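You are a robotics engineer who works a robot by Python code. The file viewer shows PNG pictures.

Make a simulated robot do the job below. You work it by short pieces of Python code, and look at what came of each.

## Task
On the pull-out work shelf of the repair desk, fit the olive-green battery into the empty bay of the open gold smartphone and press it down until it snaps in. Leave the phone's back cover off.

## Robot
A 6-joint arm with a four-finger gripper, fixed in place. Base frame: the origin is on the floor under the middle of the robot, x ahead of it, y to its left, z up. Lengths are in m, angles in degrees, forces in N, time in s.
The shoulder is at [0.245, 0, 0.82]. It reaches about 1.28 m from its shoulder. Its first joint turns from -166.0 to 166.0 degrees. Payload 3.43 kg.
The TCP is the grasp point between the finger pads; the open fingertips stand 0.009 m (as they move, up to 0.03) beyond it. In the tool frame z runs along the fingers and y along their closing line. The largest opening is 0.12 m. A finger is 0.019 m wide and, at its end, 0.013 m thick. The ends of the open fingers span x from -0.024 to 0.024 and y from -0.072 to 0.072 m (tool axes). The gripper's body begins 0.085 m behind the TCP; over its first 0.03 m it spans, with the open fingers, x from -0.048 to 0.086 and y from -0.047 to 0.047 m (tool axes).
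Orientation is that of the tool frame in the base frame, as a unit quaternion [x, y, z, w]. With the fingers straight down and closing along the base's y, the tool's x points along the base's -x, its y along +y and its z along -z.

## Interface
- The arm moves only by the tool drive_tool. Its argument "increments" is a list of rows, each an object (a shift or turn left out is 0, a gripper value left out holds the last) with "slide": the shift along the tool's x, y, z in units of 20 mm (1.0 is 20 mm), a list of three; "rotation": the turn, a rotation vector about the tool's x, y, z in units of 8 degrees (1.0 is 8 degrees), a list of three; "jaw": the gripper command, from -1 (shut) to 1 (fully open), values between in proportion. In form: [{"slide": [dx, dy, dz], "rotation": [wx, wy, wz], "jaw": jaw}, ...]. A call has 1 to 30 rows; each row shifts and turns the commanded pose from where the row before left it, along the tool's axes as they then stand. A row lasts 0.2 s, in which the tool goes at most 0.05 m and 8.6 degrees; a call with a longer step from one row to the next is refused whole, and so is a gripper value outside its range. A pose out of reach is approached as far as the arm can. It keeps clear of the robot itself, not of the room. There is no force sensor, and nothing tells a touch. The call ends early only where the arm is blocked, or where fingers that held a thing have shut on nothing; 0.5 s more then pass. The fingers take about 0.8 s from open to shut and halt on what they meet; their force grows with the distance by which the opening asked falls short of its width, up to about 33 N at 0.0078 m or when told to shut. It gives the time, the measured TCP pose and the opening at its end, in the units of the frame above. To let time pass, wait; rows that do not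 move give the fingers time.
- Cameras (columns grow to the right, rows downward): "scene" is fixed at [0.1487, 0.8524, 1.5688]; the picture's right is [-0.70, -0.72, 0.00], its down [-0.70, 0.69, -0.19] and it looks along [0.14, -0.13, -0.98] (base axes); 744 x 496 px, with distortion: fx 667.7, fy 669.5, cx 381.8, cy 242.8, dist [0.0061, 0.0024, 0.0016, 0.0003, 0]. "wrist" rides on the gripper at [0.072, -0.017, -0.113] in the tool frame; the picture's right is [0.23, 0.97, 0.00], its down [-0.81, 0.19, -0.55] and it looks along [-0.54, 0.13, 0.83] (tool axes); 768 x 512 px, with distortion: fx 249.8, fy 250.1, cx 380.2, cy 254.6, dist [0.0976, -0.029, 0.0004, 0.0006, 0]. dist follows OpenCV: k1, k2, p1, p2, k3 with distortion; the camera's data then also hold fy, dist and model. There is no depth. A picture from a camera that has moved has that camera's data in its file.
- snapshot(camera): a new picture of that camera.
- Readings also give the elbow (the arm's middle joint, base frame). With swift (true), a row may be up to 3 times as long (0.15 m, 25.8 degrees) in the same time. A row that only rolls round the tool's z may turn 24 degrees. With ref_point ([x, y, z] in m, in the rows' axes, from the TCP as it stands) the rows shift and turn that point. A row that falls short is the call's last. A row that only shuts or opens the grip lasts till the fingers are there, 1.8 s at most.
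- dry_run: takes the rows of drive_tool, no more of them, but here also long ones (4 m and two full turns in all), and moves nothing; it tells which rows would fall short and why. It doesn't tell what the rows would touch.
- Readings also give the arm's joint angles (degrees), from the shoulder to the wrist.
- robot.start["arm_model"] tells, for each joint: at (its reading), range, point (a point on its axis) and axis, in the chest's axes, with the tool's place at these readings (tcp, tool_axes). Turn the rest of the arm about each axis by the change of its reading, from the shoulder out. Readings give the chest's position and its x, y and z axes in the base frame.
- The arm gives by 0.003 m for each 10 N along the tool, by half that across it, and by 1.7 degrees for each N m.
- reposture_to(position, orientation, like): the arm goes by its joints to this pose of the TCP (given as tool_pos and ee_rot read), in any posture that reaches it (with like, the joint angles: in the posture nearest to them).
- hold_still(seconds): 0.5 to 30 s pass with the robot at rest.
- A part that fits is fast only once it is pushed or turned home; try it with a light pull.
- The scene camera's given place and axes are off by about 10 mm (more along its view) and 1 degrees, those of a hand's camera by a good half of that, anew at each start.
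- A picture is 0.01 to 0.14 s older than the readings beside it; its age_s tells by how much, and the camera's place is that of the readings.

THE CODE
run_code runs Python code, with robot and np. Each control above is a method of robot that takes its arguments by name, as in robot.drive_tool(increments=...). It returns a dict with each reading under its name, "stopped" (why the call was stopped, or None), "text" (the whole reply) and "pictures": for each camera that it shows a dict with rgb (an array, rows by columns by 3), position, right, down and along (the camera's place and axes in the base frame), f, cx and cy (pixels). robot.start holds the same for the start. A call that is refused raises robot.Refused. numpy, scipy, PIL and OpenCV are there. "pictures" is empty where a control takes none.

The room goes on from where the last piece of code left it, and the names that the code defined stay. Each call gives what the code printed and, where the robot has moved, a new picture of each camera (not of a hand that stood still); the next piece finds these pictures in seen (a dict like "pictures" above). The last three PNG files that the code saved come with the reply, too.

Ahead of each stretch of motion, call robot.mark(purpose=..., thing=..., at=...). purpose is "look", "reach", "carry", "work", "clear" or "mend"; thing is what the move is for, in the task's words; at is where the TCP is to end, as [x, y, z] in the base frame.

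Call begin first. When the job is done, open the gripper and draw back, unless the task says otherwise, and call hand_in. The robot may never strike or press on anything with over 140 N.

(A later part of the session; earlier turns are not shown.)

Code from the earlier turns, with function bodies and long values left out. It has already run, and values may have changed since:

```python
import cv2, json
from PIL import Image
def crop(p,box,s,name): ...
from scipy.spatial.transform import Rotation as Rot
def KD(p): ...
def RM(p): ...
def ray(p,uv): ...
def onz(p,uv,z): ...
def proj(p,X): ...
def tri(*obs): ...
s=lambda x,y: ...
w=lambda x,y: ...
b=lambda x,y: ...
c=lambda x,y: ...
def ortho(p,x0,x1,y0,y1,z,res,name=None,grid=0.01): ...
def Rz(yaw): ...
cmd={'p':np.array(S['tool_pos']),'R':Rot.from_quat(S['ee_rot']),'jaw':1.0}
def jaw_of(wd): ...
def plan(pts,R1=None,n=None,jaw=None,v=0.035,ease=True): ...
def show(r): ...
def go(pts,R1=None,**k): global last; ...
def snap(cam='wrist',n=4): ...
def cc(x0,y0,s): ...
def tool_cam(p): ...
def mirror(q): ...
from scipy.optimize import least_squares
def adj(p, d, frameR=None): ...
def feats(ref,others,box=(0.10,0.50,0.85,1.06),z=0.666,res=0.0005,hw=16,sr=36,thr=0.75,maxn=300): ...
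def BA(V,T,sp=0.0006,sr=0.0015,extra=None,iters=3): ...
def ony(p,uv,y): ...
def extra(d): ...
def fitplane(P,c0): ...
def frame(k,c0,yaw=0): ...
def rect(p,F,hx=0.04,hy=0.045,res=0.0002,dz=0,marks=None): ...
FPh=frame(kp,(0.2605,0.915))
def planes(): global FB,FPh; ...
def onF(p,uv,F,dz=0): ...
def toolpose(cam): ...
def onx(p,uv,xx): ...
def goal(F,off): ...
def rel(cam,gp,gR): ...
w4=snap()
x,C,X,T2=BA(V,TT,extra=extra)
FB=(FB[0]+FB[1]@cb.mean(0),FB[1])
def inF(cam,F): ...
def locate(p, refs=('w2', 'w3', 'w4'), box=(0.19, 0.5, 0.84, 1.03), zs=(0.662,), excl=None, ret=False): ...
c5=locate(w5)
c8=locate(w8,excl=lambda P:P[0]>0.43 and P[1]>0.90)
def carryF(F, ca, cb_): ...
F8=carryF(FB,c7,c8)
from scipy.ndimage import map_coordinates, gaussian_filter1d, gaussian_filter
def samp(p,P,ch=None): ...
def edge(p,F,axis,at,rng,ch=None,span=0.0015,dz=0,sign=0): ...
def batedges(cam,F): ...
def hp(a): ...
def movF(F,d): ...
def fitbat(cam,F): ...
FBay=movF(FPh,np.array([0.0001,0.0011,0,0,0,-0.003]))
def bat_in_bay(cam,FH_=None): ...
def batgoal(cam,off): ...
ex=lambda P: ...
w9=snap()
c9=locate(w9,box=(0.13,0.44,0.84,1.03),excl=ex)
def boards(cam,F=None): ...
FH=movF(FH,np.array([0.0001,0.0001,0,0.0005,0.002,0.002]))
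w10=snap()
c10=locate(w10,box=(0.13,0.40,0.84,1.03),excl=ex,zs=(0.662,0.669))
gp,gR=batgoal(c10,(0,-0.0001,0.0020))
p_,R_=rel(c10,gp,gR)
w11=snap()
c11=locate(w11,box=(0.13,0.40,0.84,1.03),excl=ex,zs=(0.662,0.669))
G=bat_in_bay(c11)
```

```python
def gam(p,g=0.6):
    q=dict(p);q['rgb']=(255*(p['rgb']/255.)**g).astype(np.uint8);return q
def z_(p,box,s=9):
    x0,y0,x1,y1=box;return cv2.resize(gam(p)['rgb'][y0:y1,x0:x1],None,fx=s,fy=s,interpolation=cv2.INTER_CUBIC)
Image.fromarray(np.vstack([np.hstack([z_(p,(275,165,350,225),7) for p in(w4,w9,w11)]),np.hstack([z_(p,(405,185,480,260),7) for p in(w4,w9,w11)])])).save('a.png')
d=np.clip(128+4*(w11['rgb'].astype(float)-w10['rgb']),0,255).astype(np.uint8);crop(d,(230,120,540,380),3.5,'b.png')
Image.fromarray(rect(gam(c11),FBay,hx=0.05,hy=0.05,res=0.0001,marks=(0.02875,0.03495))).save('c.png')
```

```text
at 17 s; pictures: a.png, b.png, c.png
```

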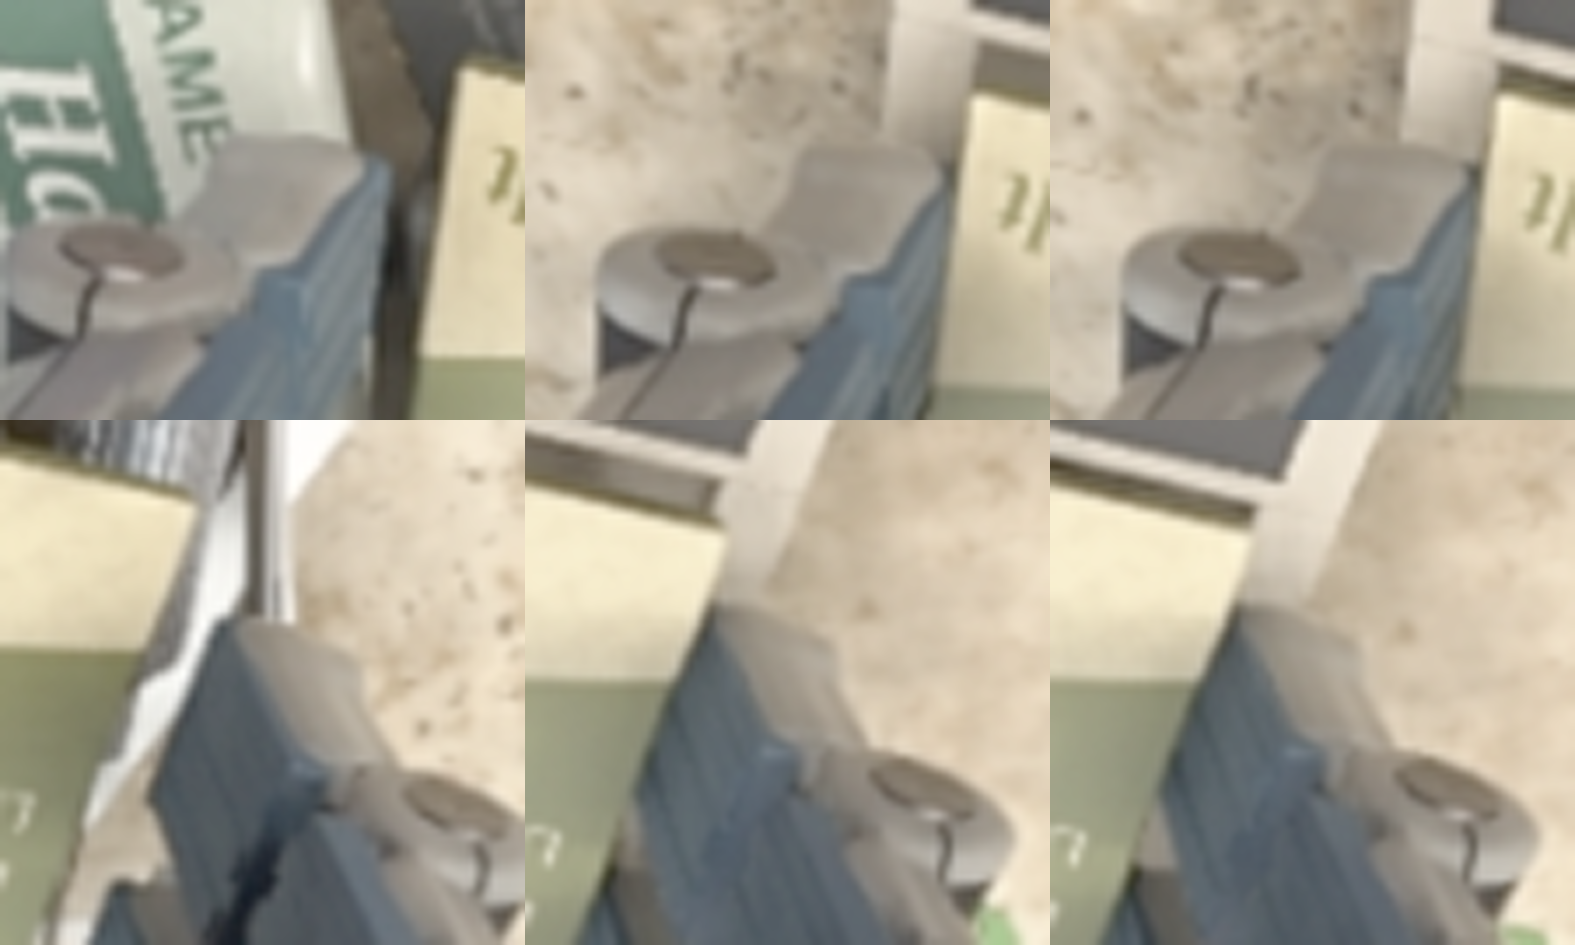

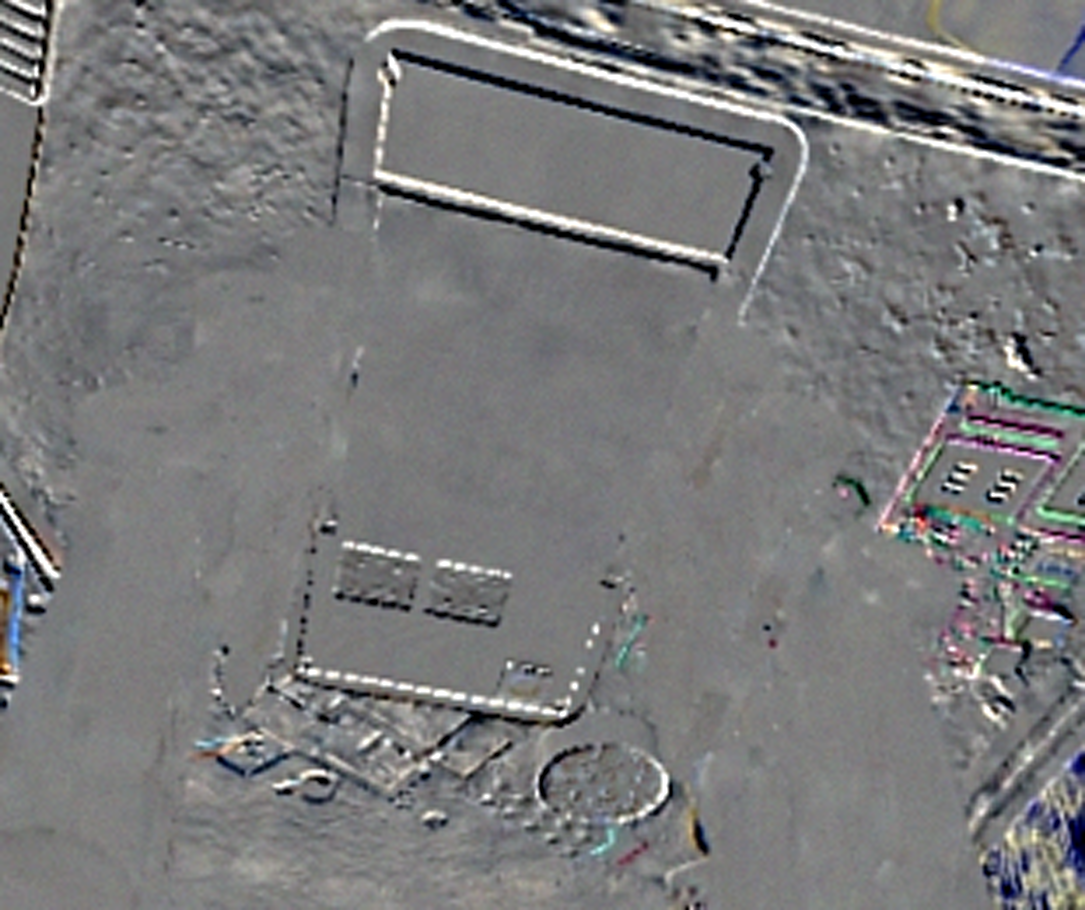

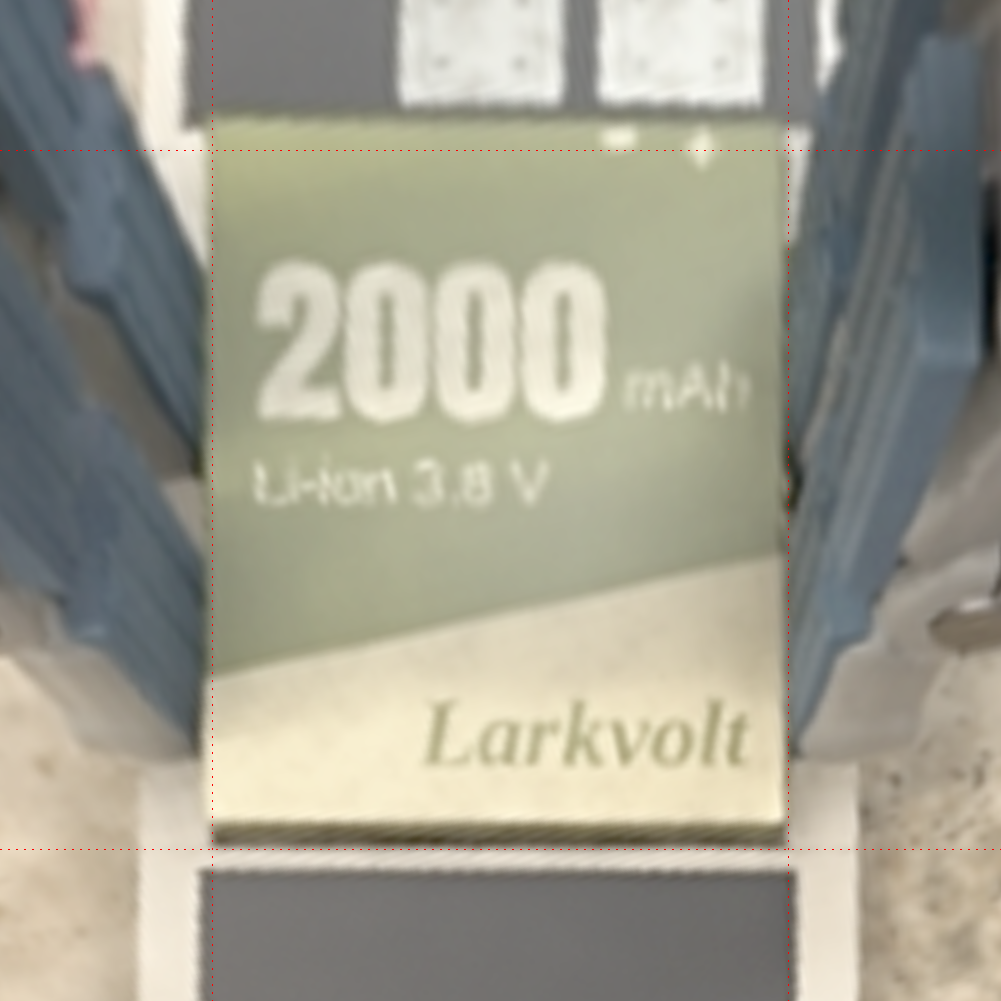

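```python
rows,p_,R_=plan([cmd['p']+[0,0.0001,0.003]],n=2)
rows+=[{},{'jaw':jaw_of(0.0595)}]
r=robot.drive_tool(increments=rows);cmd['p']=p_;last=r;show(r)
w12=snap();c12=locate(w12,box=(0.13,0.40,0.84,1.03),excl=ex,zs=(0.662,0.669));G=bat_in_bay(c12);boards(c12)
def batnow(cam,h=0.002):
    G=fitbat(cam,movF(FBay,np.array([0,0,h,0,0,0])));print('battery now mm',(G[0]-FBay[0])@FBay[1]*1000,'deg',np.degrees(Rot.from_matrix(FBay[1].T@G[1]).as_rotvec()));return G
batnow(c12);batnow(c12,0.004);inF(c12,FBay)
Image.fromarray(rect(gam(c12,0.8),FBay,hx=0.05,hy=0.05,res=0.0001,marks=(0.02875,0.03495))).save('c.png')
```

```text
t 18.2 pos [0.2601, 0.912, 0.6983] q [-0.707, 0.708, 0.009, 0.01] w 0.0598 stop None | cmd [0.2623 0.9119 0.697 ] rot err [ 0.0897  0.2054 -0.0341] [-89.8, 53.2, 0.0, 113.1, -0.8, 88.5, -0.1]
loc 127 [ 0.0007  0.0004 -0.0007  0.0017 -0.0034 -0.0005] med 0.3870263791704834
battery in bay mm [ 0.158  -0.0843  5.0564] deg [-0.036   0.316   0.0402]
near board LR -29.9 30.05 near edge -53.4 -53.45 inner -35.45 -35.6 far board LR -31.2 32.55 far edge 80.1
fitbat [ 0.0007  0.     -0.0011  0.0023 -0.004  -0.0039] 0.20839562860981153
battery now mm [0.6763 0.0378 0.9472] deg [ 0.1306 -0.2307 -0.2231]
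fitbat [ 0.0007  0.     -0.0031  0.0023 -0.004  -0.0039] 0.20839562859023536
battery now mm [0.6763 0.0378 0.9472] deg [ 0.1306 -0.2307 -0.2231]
tool in frame [-0.0001 -0.0033  0.0303] rot [-0.1089 -0.4414 -0.0351]
at 18 s; pictures: scene, wrist, c.png
```

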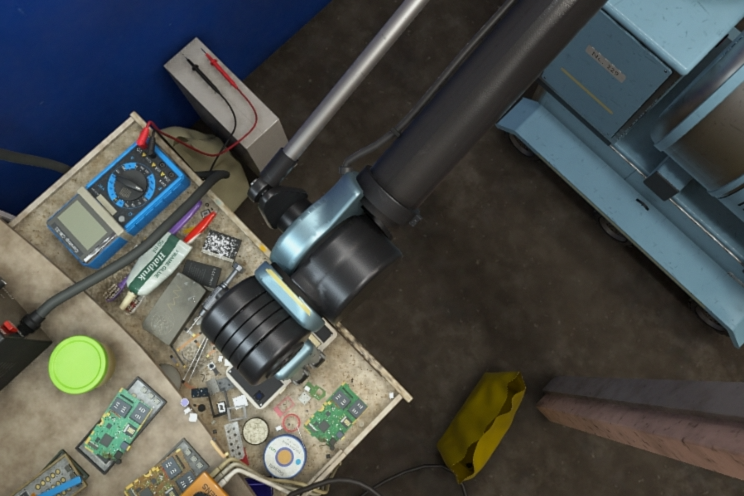

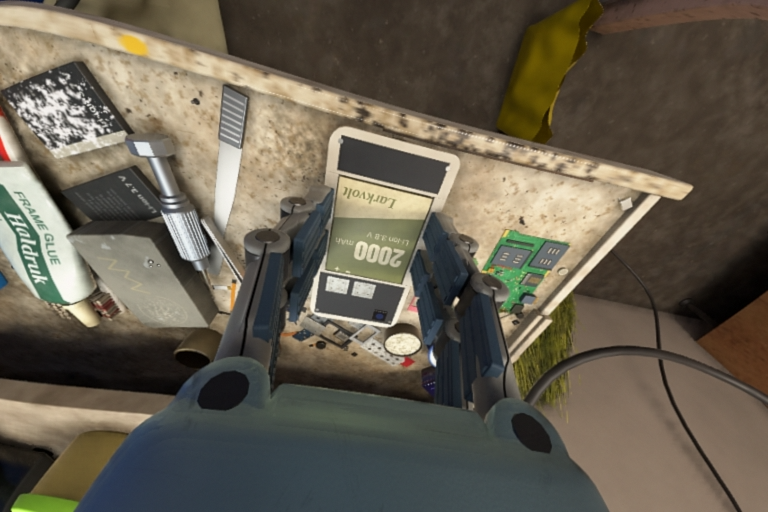

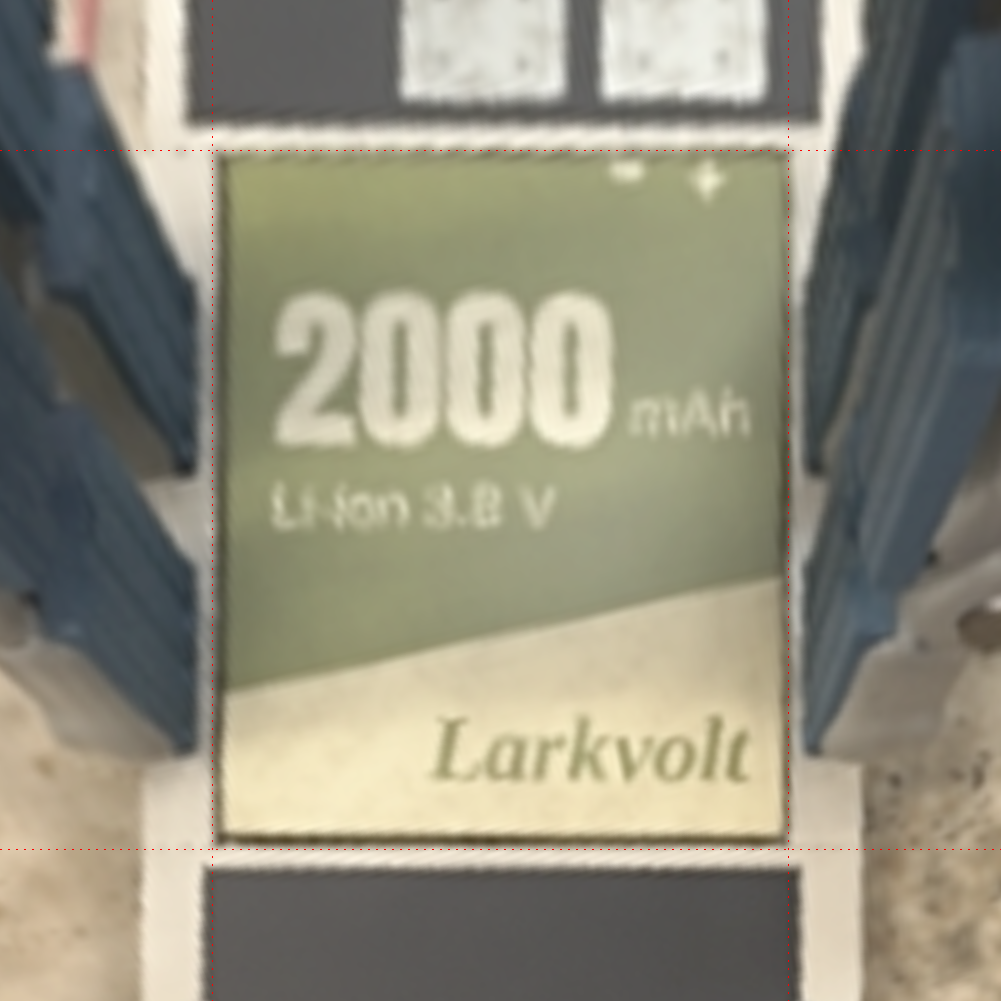

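```python
gp,gR=goal(FBay,(0.0005,0.0002,0.0365));p_,R_=rel(c12,gp,gR)
robot.mark(purpose='work',thing='olive-green battery',at=goal(FBay,(0.0005,0.0002,0.030))[0].tolist())
rows,p_,R_=plan([cmd['p']+[0,0,0.003],p_],R_,n=3);rows[-1]['jaw']=jaw_of(0.015);rows+=[{'jaw':jaw_of(0.015)}]
r=robot.drive_tool(increments=rows);cmd['p']=p_;cmd['R']=R_;last=r;show(r)
loc=lambda w_:locate(w_,box=(0.13,0.40,0.84,1.03),excl=ex,zs=(0.662,0.669))
w13=snap();c13=loc(w13);inF(c13,FBay)
h=((toolpose(c13)[0]-FBay[0])@FBay[1])
assert abs(h[0])<0.003 and abs(h[1])<0.003 and r['gripper_width']<0.02
r=go([cmd['p']-FBay[1][:,2]*(h[2]-0.0242)],n=6)
w14=snap();c14=loc(w14);inF(c14,FBay);boards(c13);boards(c14)
Image.fromarray(np.hstack([rect(gam(c_,0.8),FBay,hx=0.04,hy=0.05,res=0.00011,marks=(0.02875,0.03495)) for c_ in(c13,c14)])).save('c.png')
```

```text
t 19.3 pos [0.2624, 0.9153, 0.7049] q [-0.707, 0.707, 0.011, 0.008] w 0.0142 stop None | cmd [0.2629 0.9152 0.7033] rot err [-0.0182  0.0871  0.016 ] [-89.7, 53.3, 0.0, 112.1, -0.5, 88.3, -0.2]
loc 156 [-0.0002 -0.0004 -0.0009 -0.0006 -0.0005  0.0017] med 0.22463302814674485
tool in frame [0.001  0.0008 0.0368] rot [ 0.065  -0.0517 -0.0049]
t 20.7 pos [0.2615, 0.9152, 0.6974] q [-0.707, 0.707, 0.011, 0.01] w 0.0142 stop None | cmd [0.2629 0.9155 0.6908] rot err [ 0.1438 -0.075   0.0136] [-89.8, 53.6, 0.0, 112.8, -0.6, 88.3, -0.2]
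loc 158 [0.0004 0.0003 0.0002 0.0042 0.0001 0.0011] med 0.2671504043087033
tool in frame [0.0004 0.0002 0.0306] rot [ 0.0612 -0.2035  0.0053]
near board LR -29.8 30.1 near edge -53.4 -53.55 inner -35.5 -35.6 far board LR -31.85 32.65 far edge 80.2
near board LR -29.75 30.2 near edge -53.75 -53.9 inner -35.85 -35.9 far board LR -33.5 33.35 far edge 79.65
at 21 s; pictures: scene, wrist, c.png
```

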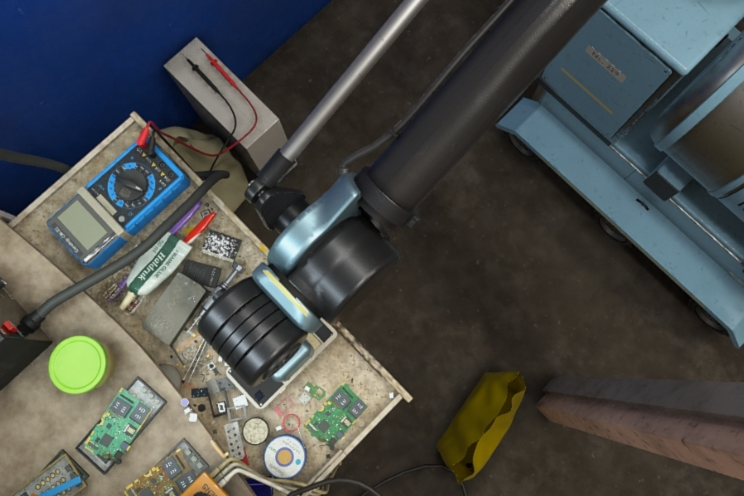

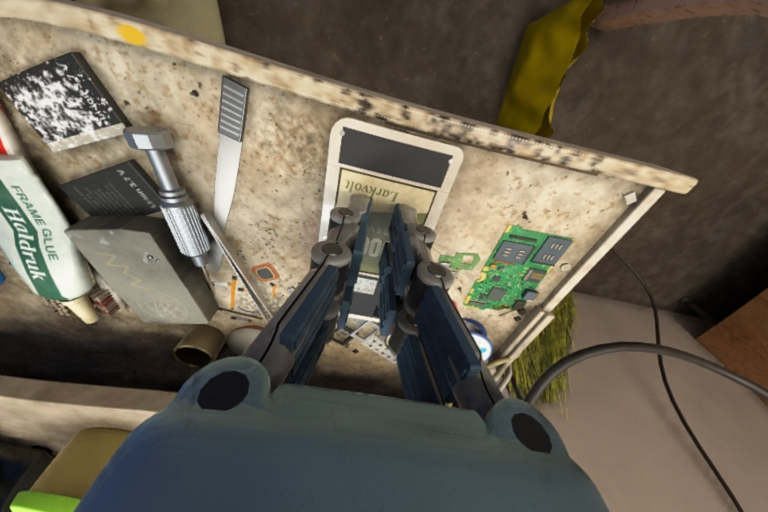

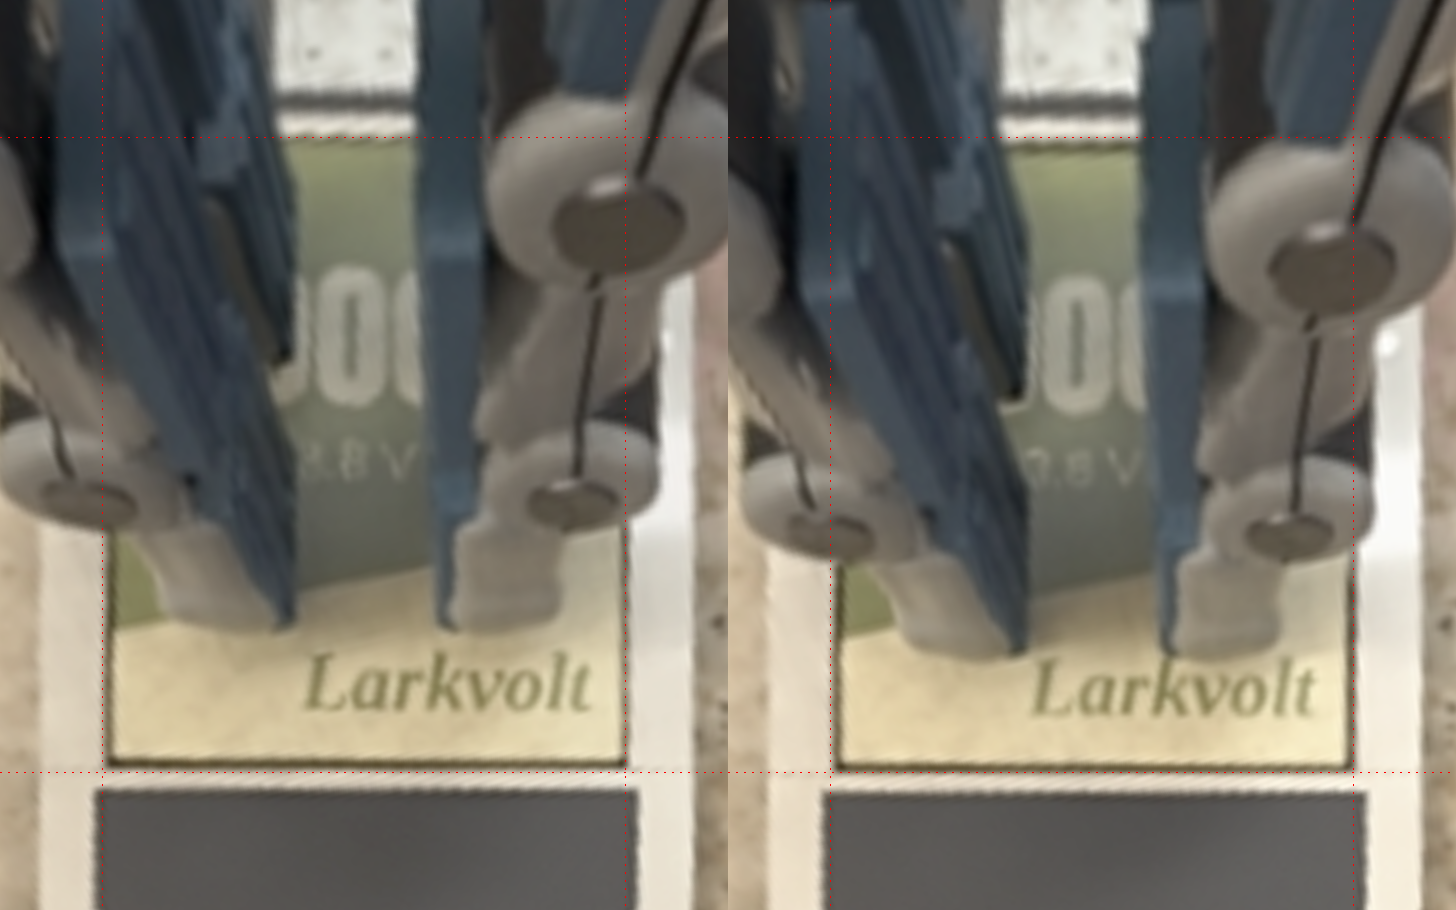

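```python
G12=batnow(c12)
def patches(lst,st=0.0003):
    out=[]
    for x0,x1,y0,y1 in lst:
        a,b_=np.meshgrid(np.arange(x0,x1,st*1000)/1000,np.arange(y0,y1,st*1000)/1000);out.append(np.stack([a,b_,a*0],-1))
    return out
def nz(a):
    a=gaussian_filter(a,1.2)-gaussian_filter(a,8);return a/np.sqrt((a*a).mean()+1)
def fitobj(ref,Fref,cam,F0,PL,free):
    t=[nz(samp(ref,Fref[0]+L@Fref[1].T)) for L in PL];sc_=np.array([.001]*3+[.02]*3)
    def mk(v):
        d=np.zeros(6);d[free]=v;return movF(F0,d*sc_)
    def f(v):
        G=mk(v);return np.concatenate([(nz(samp(cam,G[0]+L@G[1].T))-a).ravel() for L,a in zip(PL,t)])
    s_=least_squares(f,np.full(len(free),1e-3),max_nfev=30);return mk(s_.x),np.std(s_.fun)
PP=patches([(-34,-20,-58,-36),(20,34,-58,-36),(-20,20,-58,-36),(-8,4,36.5,58),(-6,3,74,81)])
PBt=patches([(-3,26,-31,-23.5),(-3,4,3,22),(-3,4,-18,-1)])
def relh(cam):
    Fp,e1=fitobj(c12,FBay,cam,FBay,PP,[0,1,2,3,5])
    R=Fp[1]@FBay[1].T;G0=(Fp[0]+R@(G12[0]-FBay[0]),R@G12[1])
    G,e2=fitobj(c12,G12,cam,G0,PBt,[0,1,2,5])
    print('phone shift',(Fp[0]-FBay[0])*1000,'battery in phone',(G[0]-Fp[0])@Fp[1]*1000,round(e1,2),round(e2,2));inF(cam,Fp);return Fp
F13=relh(c13);F14=relh(c14)
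```

```text
fitbat [ 0.0007  0.     -0.0011  0.0023 -0.004  -0.0039] 0.20839562860981153
battery now mm [0.6763 0.0378 0.9472] deg [ 0.1306 -0.2307 -0.2231]
phone shift [ 0.1384 -0.0027  0.0224] battery in phone [0.6464 0.0239 0.8765] 0.1 0.25
tool in frame [0.0009 0.0009 0.0368] rot [ 0.0224 -0.0531  0.0517]
phone shift [ 0.1449 -0.3591 -0.0314] battery in phone [ 0.3264  0.2069 -0.3247] 0.11 0.3
tool in frame [0.0002 0.0005 0.0306] rot [ 0.1382 -0.2044  0.0275]
at 21 s; pictures: none, as the robot has not moved
```

```python
robot.mark(purpose='clear',thing='olive-green battery',at=[0.261,0.913,0.72])
rows,p_,R_=plan([cmd['p']+[0,0,0.012],cmd['p']+[0,-0.002,0.028]],n=5)
for q_ in rows[2:]:q_['jaw']=1.0
r=robot.drive_tool(increments=rows);cmd['p']=p_;last=r;show(r)
w15=snap();c15=loc(w15);F15=relh(c15)
PP2=patches([(-34,34,-58,-36.5),(-34,34,36.5,81)]);Fp,e=fitobj(c12,FBay,c15,FBay,PP2,[0,1,2,3,4,5])
G,e2=fitobj(c12,G12,c15,G12,patches([(-25,25,-31,31)]),[0,1,2,3,4,5])
print('battery in phone mm',(G[0]-Fp[0])@Fp[1]*1000,np.degrees(Rot.from_matrix(Fp[1].T@G[1]).as_rotvec()),e,e2);batnow(c15,0)
Image.fromarray(np.hstack([rect(gam(c_,0.8),F_,hx=0.04,hy=0.05,res=0.00011) for c_,F_ in((c12,FBay),(c15,Fp))])).save('c.png')
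```

```text
t 22.2 pos [0.2618, 0.9124, 0.7202] q [-0.707, 0.707, 0.011, 0.01] w 0.1203 stop None | cmd [0.2629 0.9135 0.7188] rot err [ 0.1438 -0.075   0.0136] [-89.7, 52.2, 0.0, 111.2, -0.6, 88.3, -0.2]
loc 185 [ 0.001   0.0009 -0.0005  0.001  -0.001  -0.0001] med 0.28062494235865915
phone shift [ 0.0806 -0.3339 -0.1088] battery in phone [0.3768 0.0658 0.1497] 0.1 0.23
tool in frame [ 0.0005 -0.0005  0.0512] rot [-0.0605 -0.2096 -0.0652]
battery in phone mm [0.402  0.0788 0.0796] [ 0.0197 -0.4289 -0.2517] 0.14049585071415197 0.25306654401126394
fitbat [ 0.0004 -0.0002 -0.0002  0.0044 -0.0026 -0.0017] 0.18290897702631023
battery now mm [ 0.436  -0.1944 -0.1605] deg [ 0.2511 -0.1475 -0.0985]
at 22 s; pictures: scene, wrist, c.png
```

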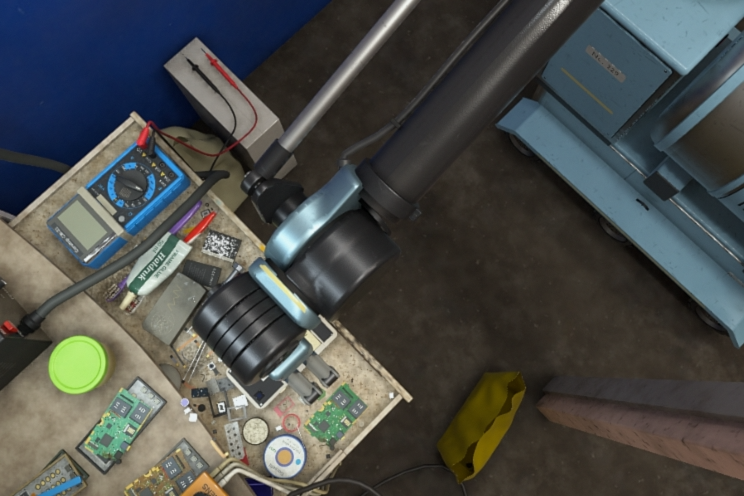

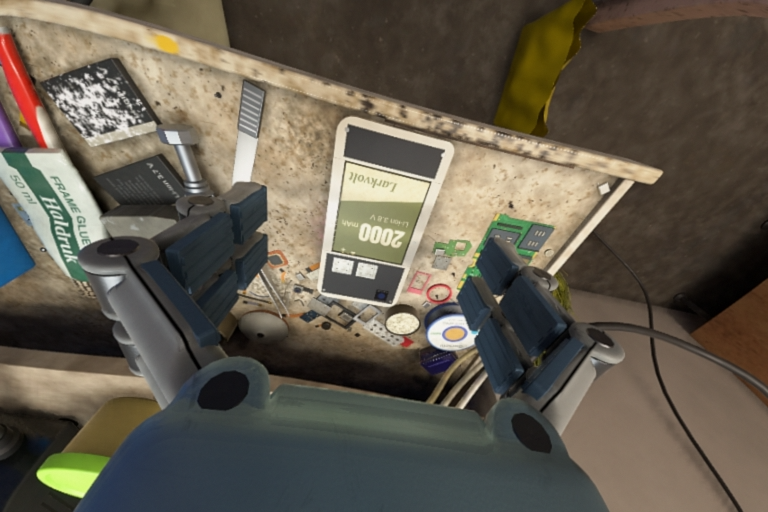

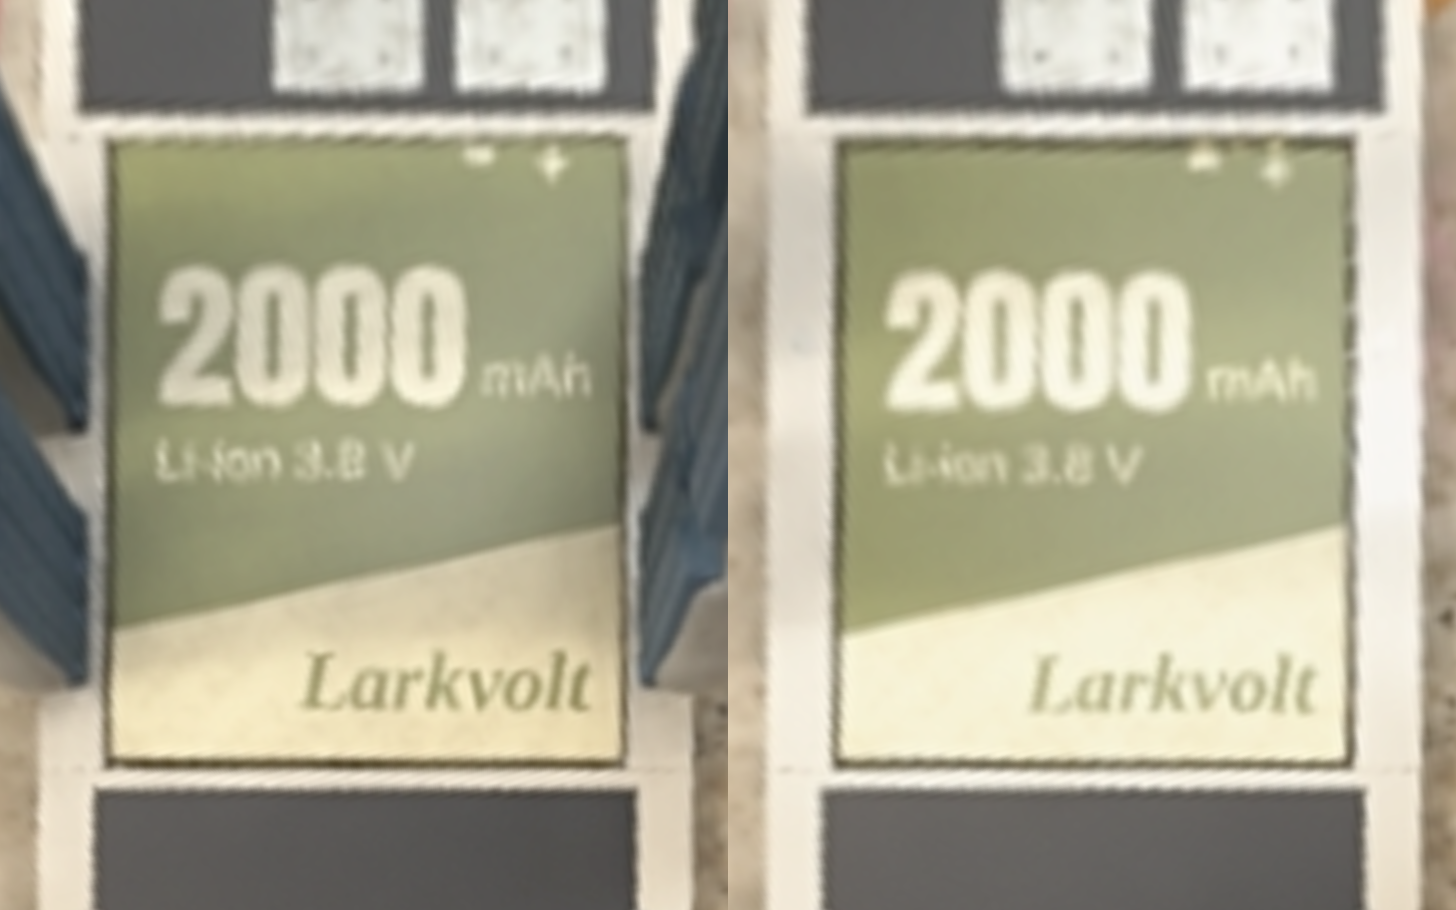

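```python
s15=adj(snap('scene'),x[6:12]);CC={'s':s15,'w1':C['w1'],'w3':C['w3'],'w4':C['w4'],'c5':c5,'c9':c9,'c13':c13,'c8':c8}
tt=feats(('c9',c9),[(k,CC[k]) for k in CC if k!='c9'],z=0.678,box=(0.37,0.44,0.94,1.04),res=0.0003,hw=24,sr=36,thr=0.7,maxn=40)
for t in tt:
    P,e=tri(*[(CC[k],u) for k,u in t.items()])
    if max(e)<0.0006:print(((P-FB[0])@FB[1]*1000).round(1),list(t),max(e))
ims=[]
for dz in(-0.0045,-0.0055):
    ims.append(np.hstack([cv2.normalize(rect(CC[k],movF(FB,np.array([-0.005,0.035,0,0,0,0])),hx=0.03,hy=0.03,res=0.00016,dz=dz,marks=(0.01,0.01)),None,0,255,cv2.NORM_MINMAX) for k in('c9','w4','s')]))
Image.fromarray(np.vstack(ims)).save('a.png')
# bottom edge of battery's near face in earlier views
for k in('w1','w3','w4'):
    cam=C[k];o=(cam['position']-FB[0])@FB[1];ys=np.arange(-0.040,-0.032,0.0004);A,B=np.meshgrid(ys,np.linspace(-0.015,0.0,30))
    pr=samp(cam,FB[0]+np.stack([B,A,A*0],-1)@FB[1].T,[0,1,-1]).mean(0);print(k,[(round(float((-0.0338-y)*o[2]/(y-o[1])*1000),1),int(v)) for y,v in zip(ys,pr)])
```

```text
[ -0.5  -0.6 -16.3] ['c9', 'c13'] 0.0
[ 71.4  86.1 -45. ] ['c9', 'c13'] 0.0002
[ 13.8 -18.6 -13.9] ['c9', 'c13'] 0.0
[ 64.6  87.6 -39.6] ['c9', 'c13'] 0.0001
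[ 10.3 -17.2  -5.1] ['c9', 's', 'c13'] 0.0002
[  5.2   7.5 -17.7] ['c9', 'c13'] 0.0
[ 61.   86.8 -43.3] ['c9', 'c13'] 0.0
[ 37.4  85.1 -26.3] ['c9', 'c13'] 0.0001
[10.5 -7.1 -5.3] ['c9', 's', 'c13'] 0.0002
[ 53.1  86.4 -37.7] ['c9', 'c13'] 0.0
[-0.8 49.6 -5.3] ['c9', 's', 'w1', 'w3', 'w4', 'c5', 'c13'] 0.0003
[-4.4 44.5 -5.4] ['c9', 's', 'w1', 'w3', 'w4', 'c5', 'c13'] 0.0003
[ 1.8 35.4 -5.6] ['c9', 's', 'c13'] 0.0002
[-9.3 49.6 -5.3] ['c9', 's', 'w1', 'w3', 'w4', 'c5', 'c13'] 0.0004
w1 [(8.6, 9), (8.0, 10), (7.4, 12), (6.9, 13), (6.3, 15), (5.7, 17), (5.2, 19), (4.6, 21), (4.1, 23), (3.5, 25), (3.0, 26), (2.4, 28), (1.9, 28), (1.3, 29), (0.8, 30), (0.3, 30), (-0.3, 29), (-0.8, 28), (-1.3, 26), (-1.8, 24)]
w3 [(21.3, 10), (19.8, 11), (18.2, 11), (16.8, 12), (15.3, 12), (13.9, 12), (12.4, 12), (11.0, 12), (9.7, 12), (8.3, 13), (7.0, 14), (5.7, 17), (4.4, 21), (3.1, 25), (1.8, 30), (0.6, 35), (-0.6, 38), (-1.8, 40), (-3.0, 41), (-4.2, 41)]
w4 [(22.4, 10), (20.8, 10), (19.1, 10), (17.5, 10), (16.0, 11), (14.5, 11), (13.0, 10), (11.5, 10), (10.0, 10), (8.6, 10), (7.2, 12), (5.9, 15), (4.5, 19), (3.2, 24), (1.9, 30), (0.6, 36), (-0.6, 41), (-1.9, 45), (-3.1, 48), (-4.3, 49)]
at 22 s; pictures: a.png
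```

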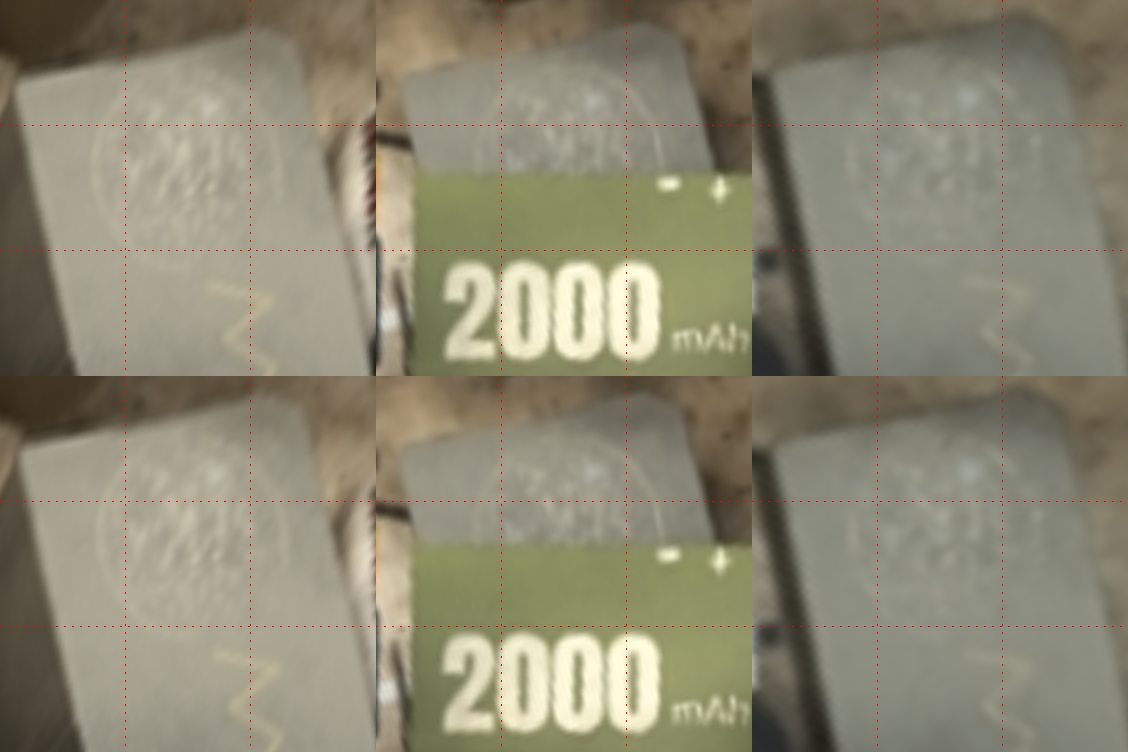

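```python
robot.mark(purpose='clear',thing='gold smartphone',at=[0.26,0.80,0.82])
r=go([(0.262,0.89,0.765),(0.26,0.80,0.82)],n=7)
s16=snap('scene');w16=snap();cs=adj(s16,x[6:12])
Image.fromarray(np.vstack([ortho(q_,0.08,0.62,0.83,1.10,0.675,0.0005,None,0.02) for q_ in(C['s0'],cs)])).save('a.png')
c16=loc(w16);Fq,e=fitobj(c12,FBay,c16,Fp,PP2,[0,1,2,5])
G16,e2=fitobj(c12,G12,c16,(Fq[0]+Fq[1]@((G[0]-Fp[0])@Fp[1]),G[1]),patches([(-25,25,-31,31)]),[2]);print((G16[0]-Fq[0])@Fq[1]*1000,e,e2)
crop(w16,(300,220,450,370),6,'b.png')
```

```text
t 24.0 pos [0.2577, 0.8009, 0.8211] q [-0.706, 0.708, 0.013, 0.011] w 0.1203 stop None | cmd [0.26 0.8  0.82] rot err [ 0.3867  0.0082 -0.1477] [-90.0, 34.4, 0.0, 111.7, -0.6, 88.1, 0.1]
loc 157 [ 0.0008  0.0018  0.0002 -0.0004 -0.0021 -0.0013] med 0.23034590990274845
[ 0.4028  0.0788 -0.0229] 0.3914399044876789 0.5221754341562078
at 24 s; pictures: scene, wrist, a.png, b.png
```

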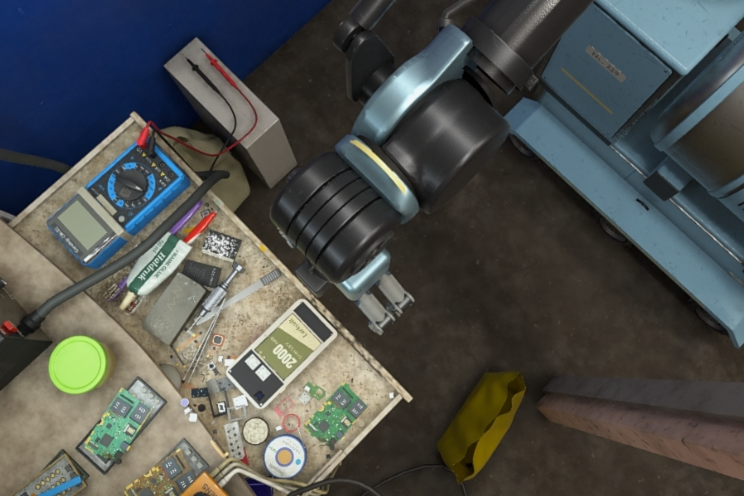

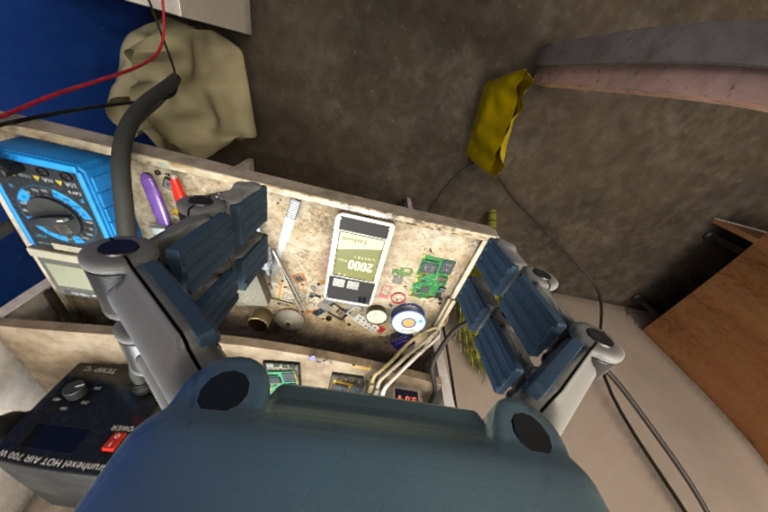

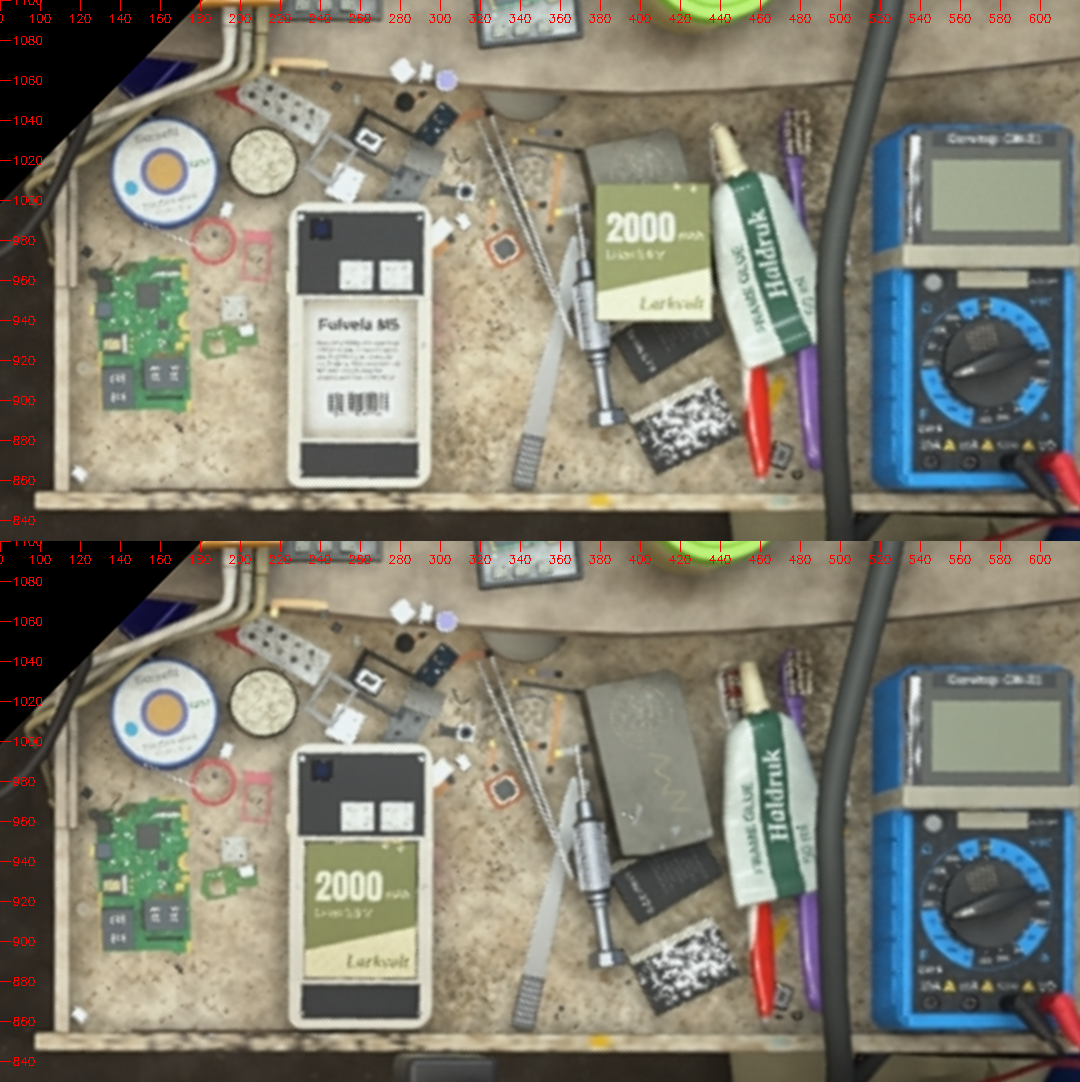

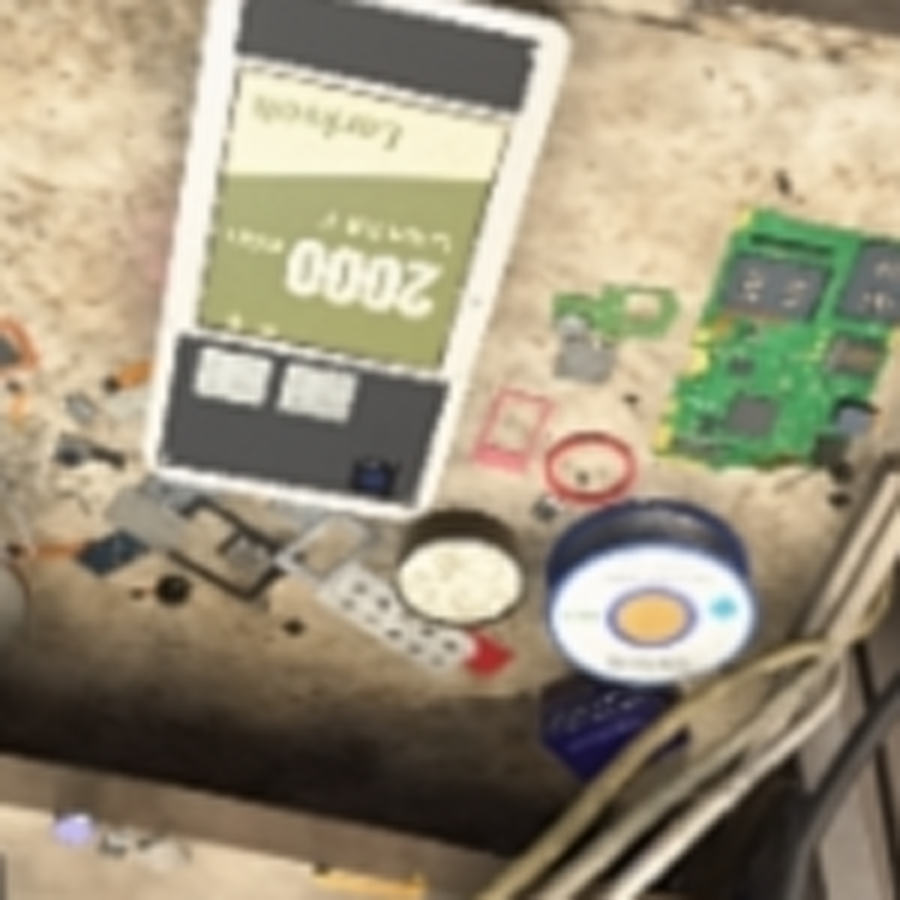

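Request:
hand_in()

```text
Handed in.
```

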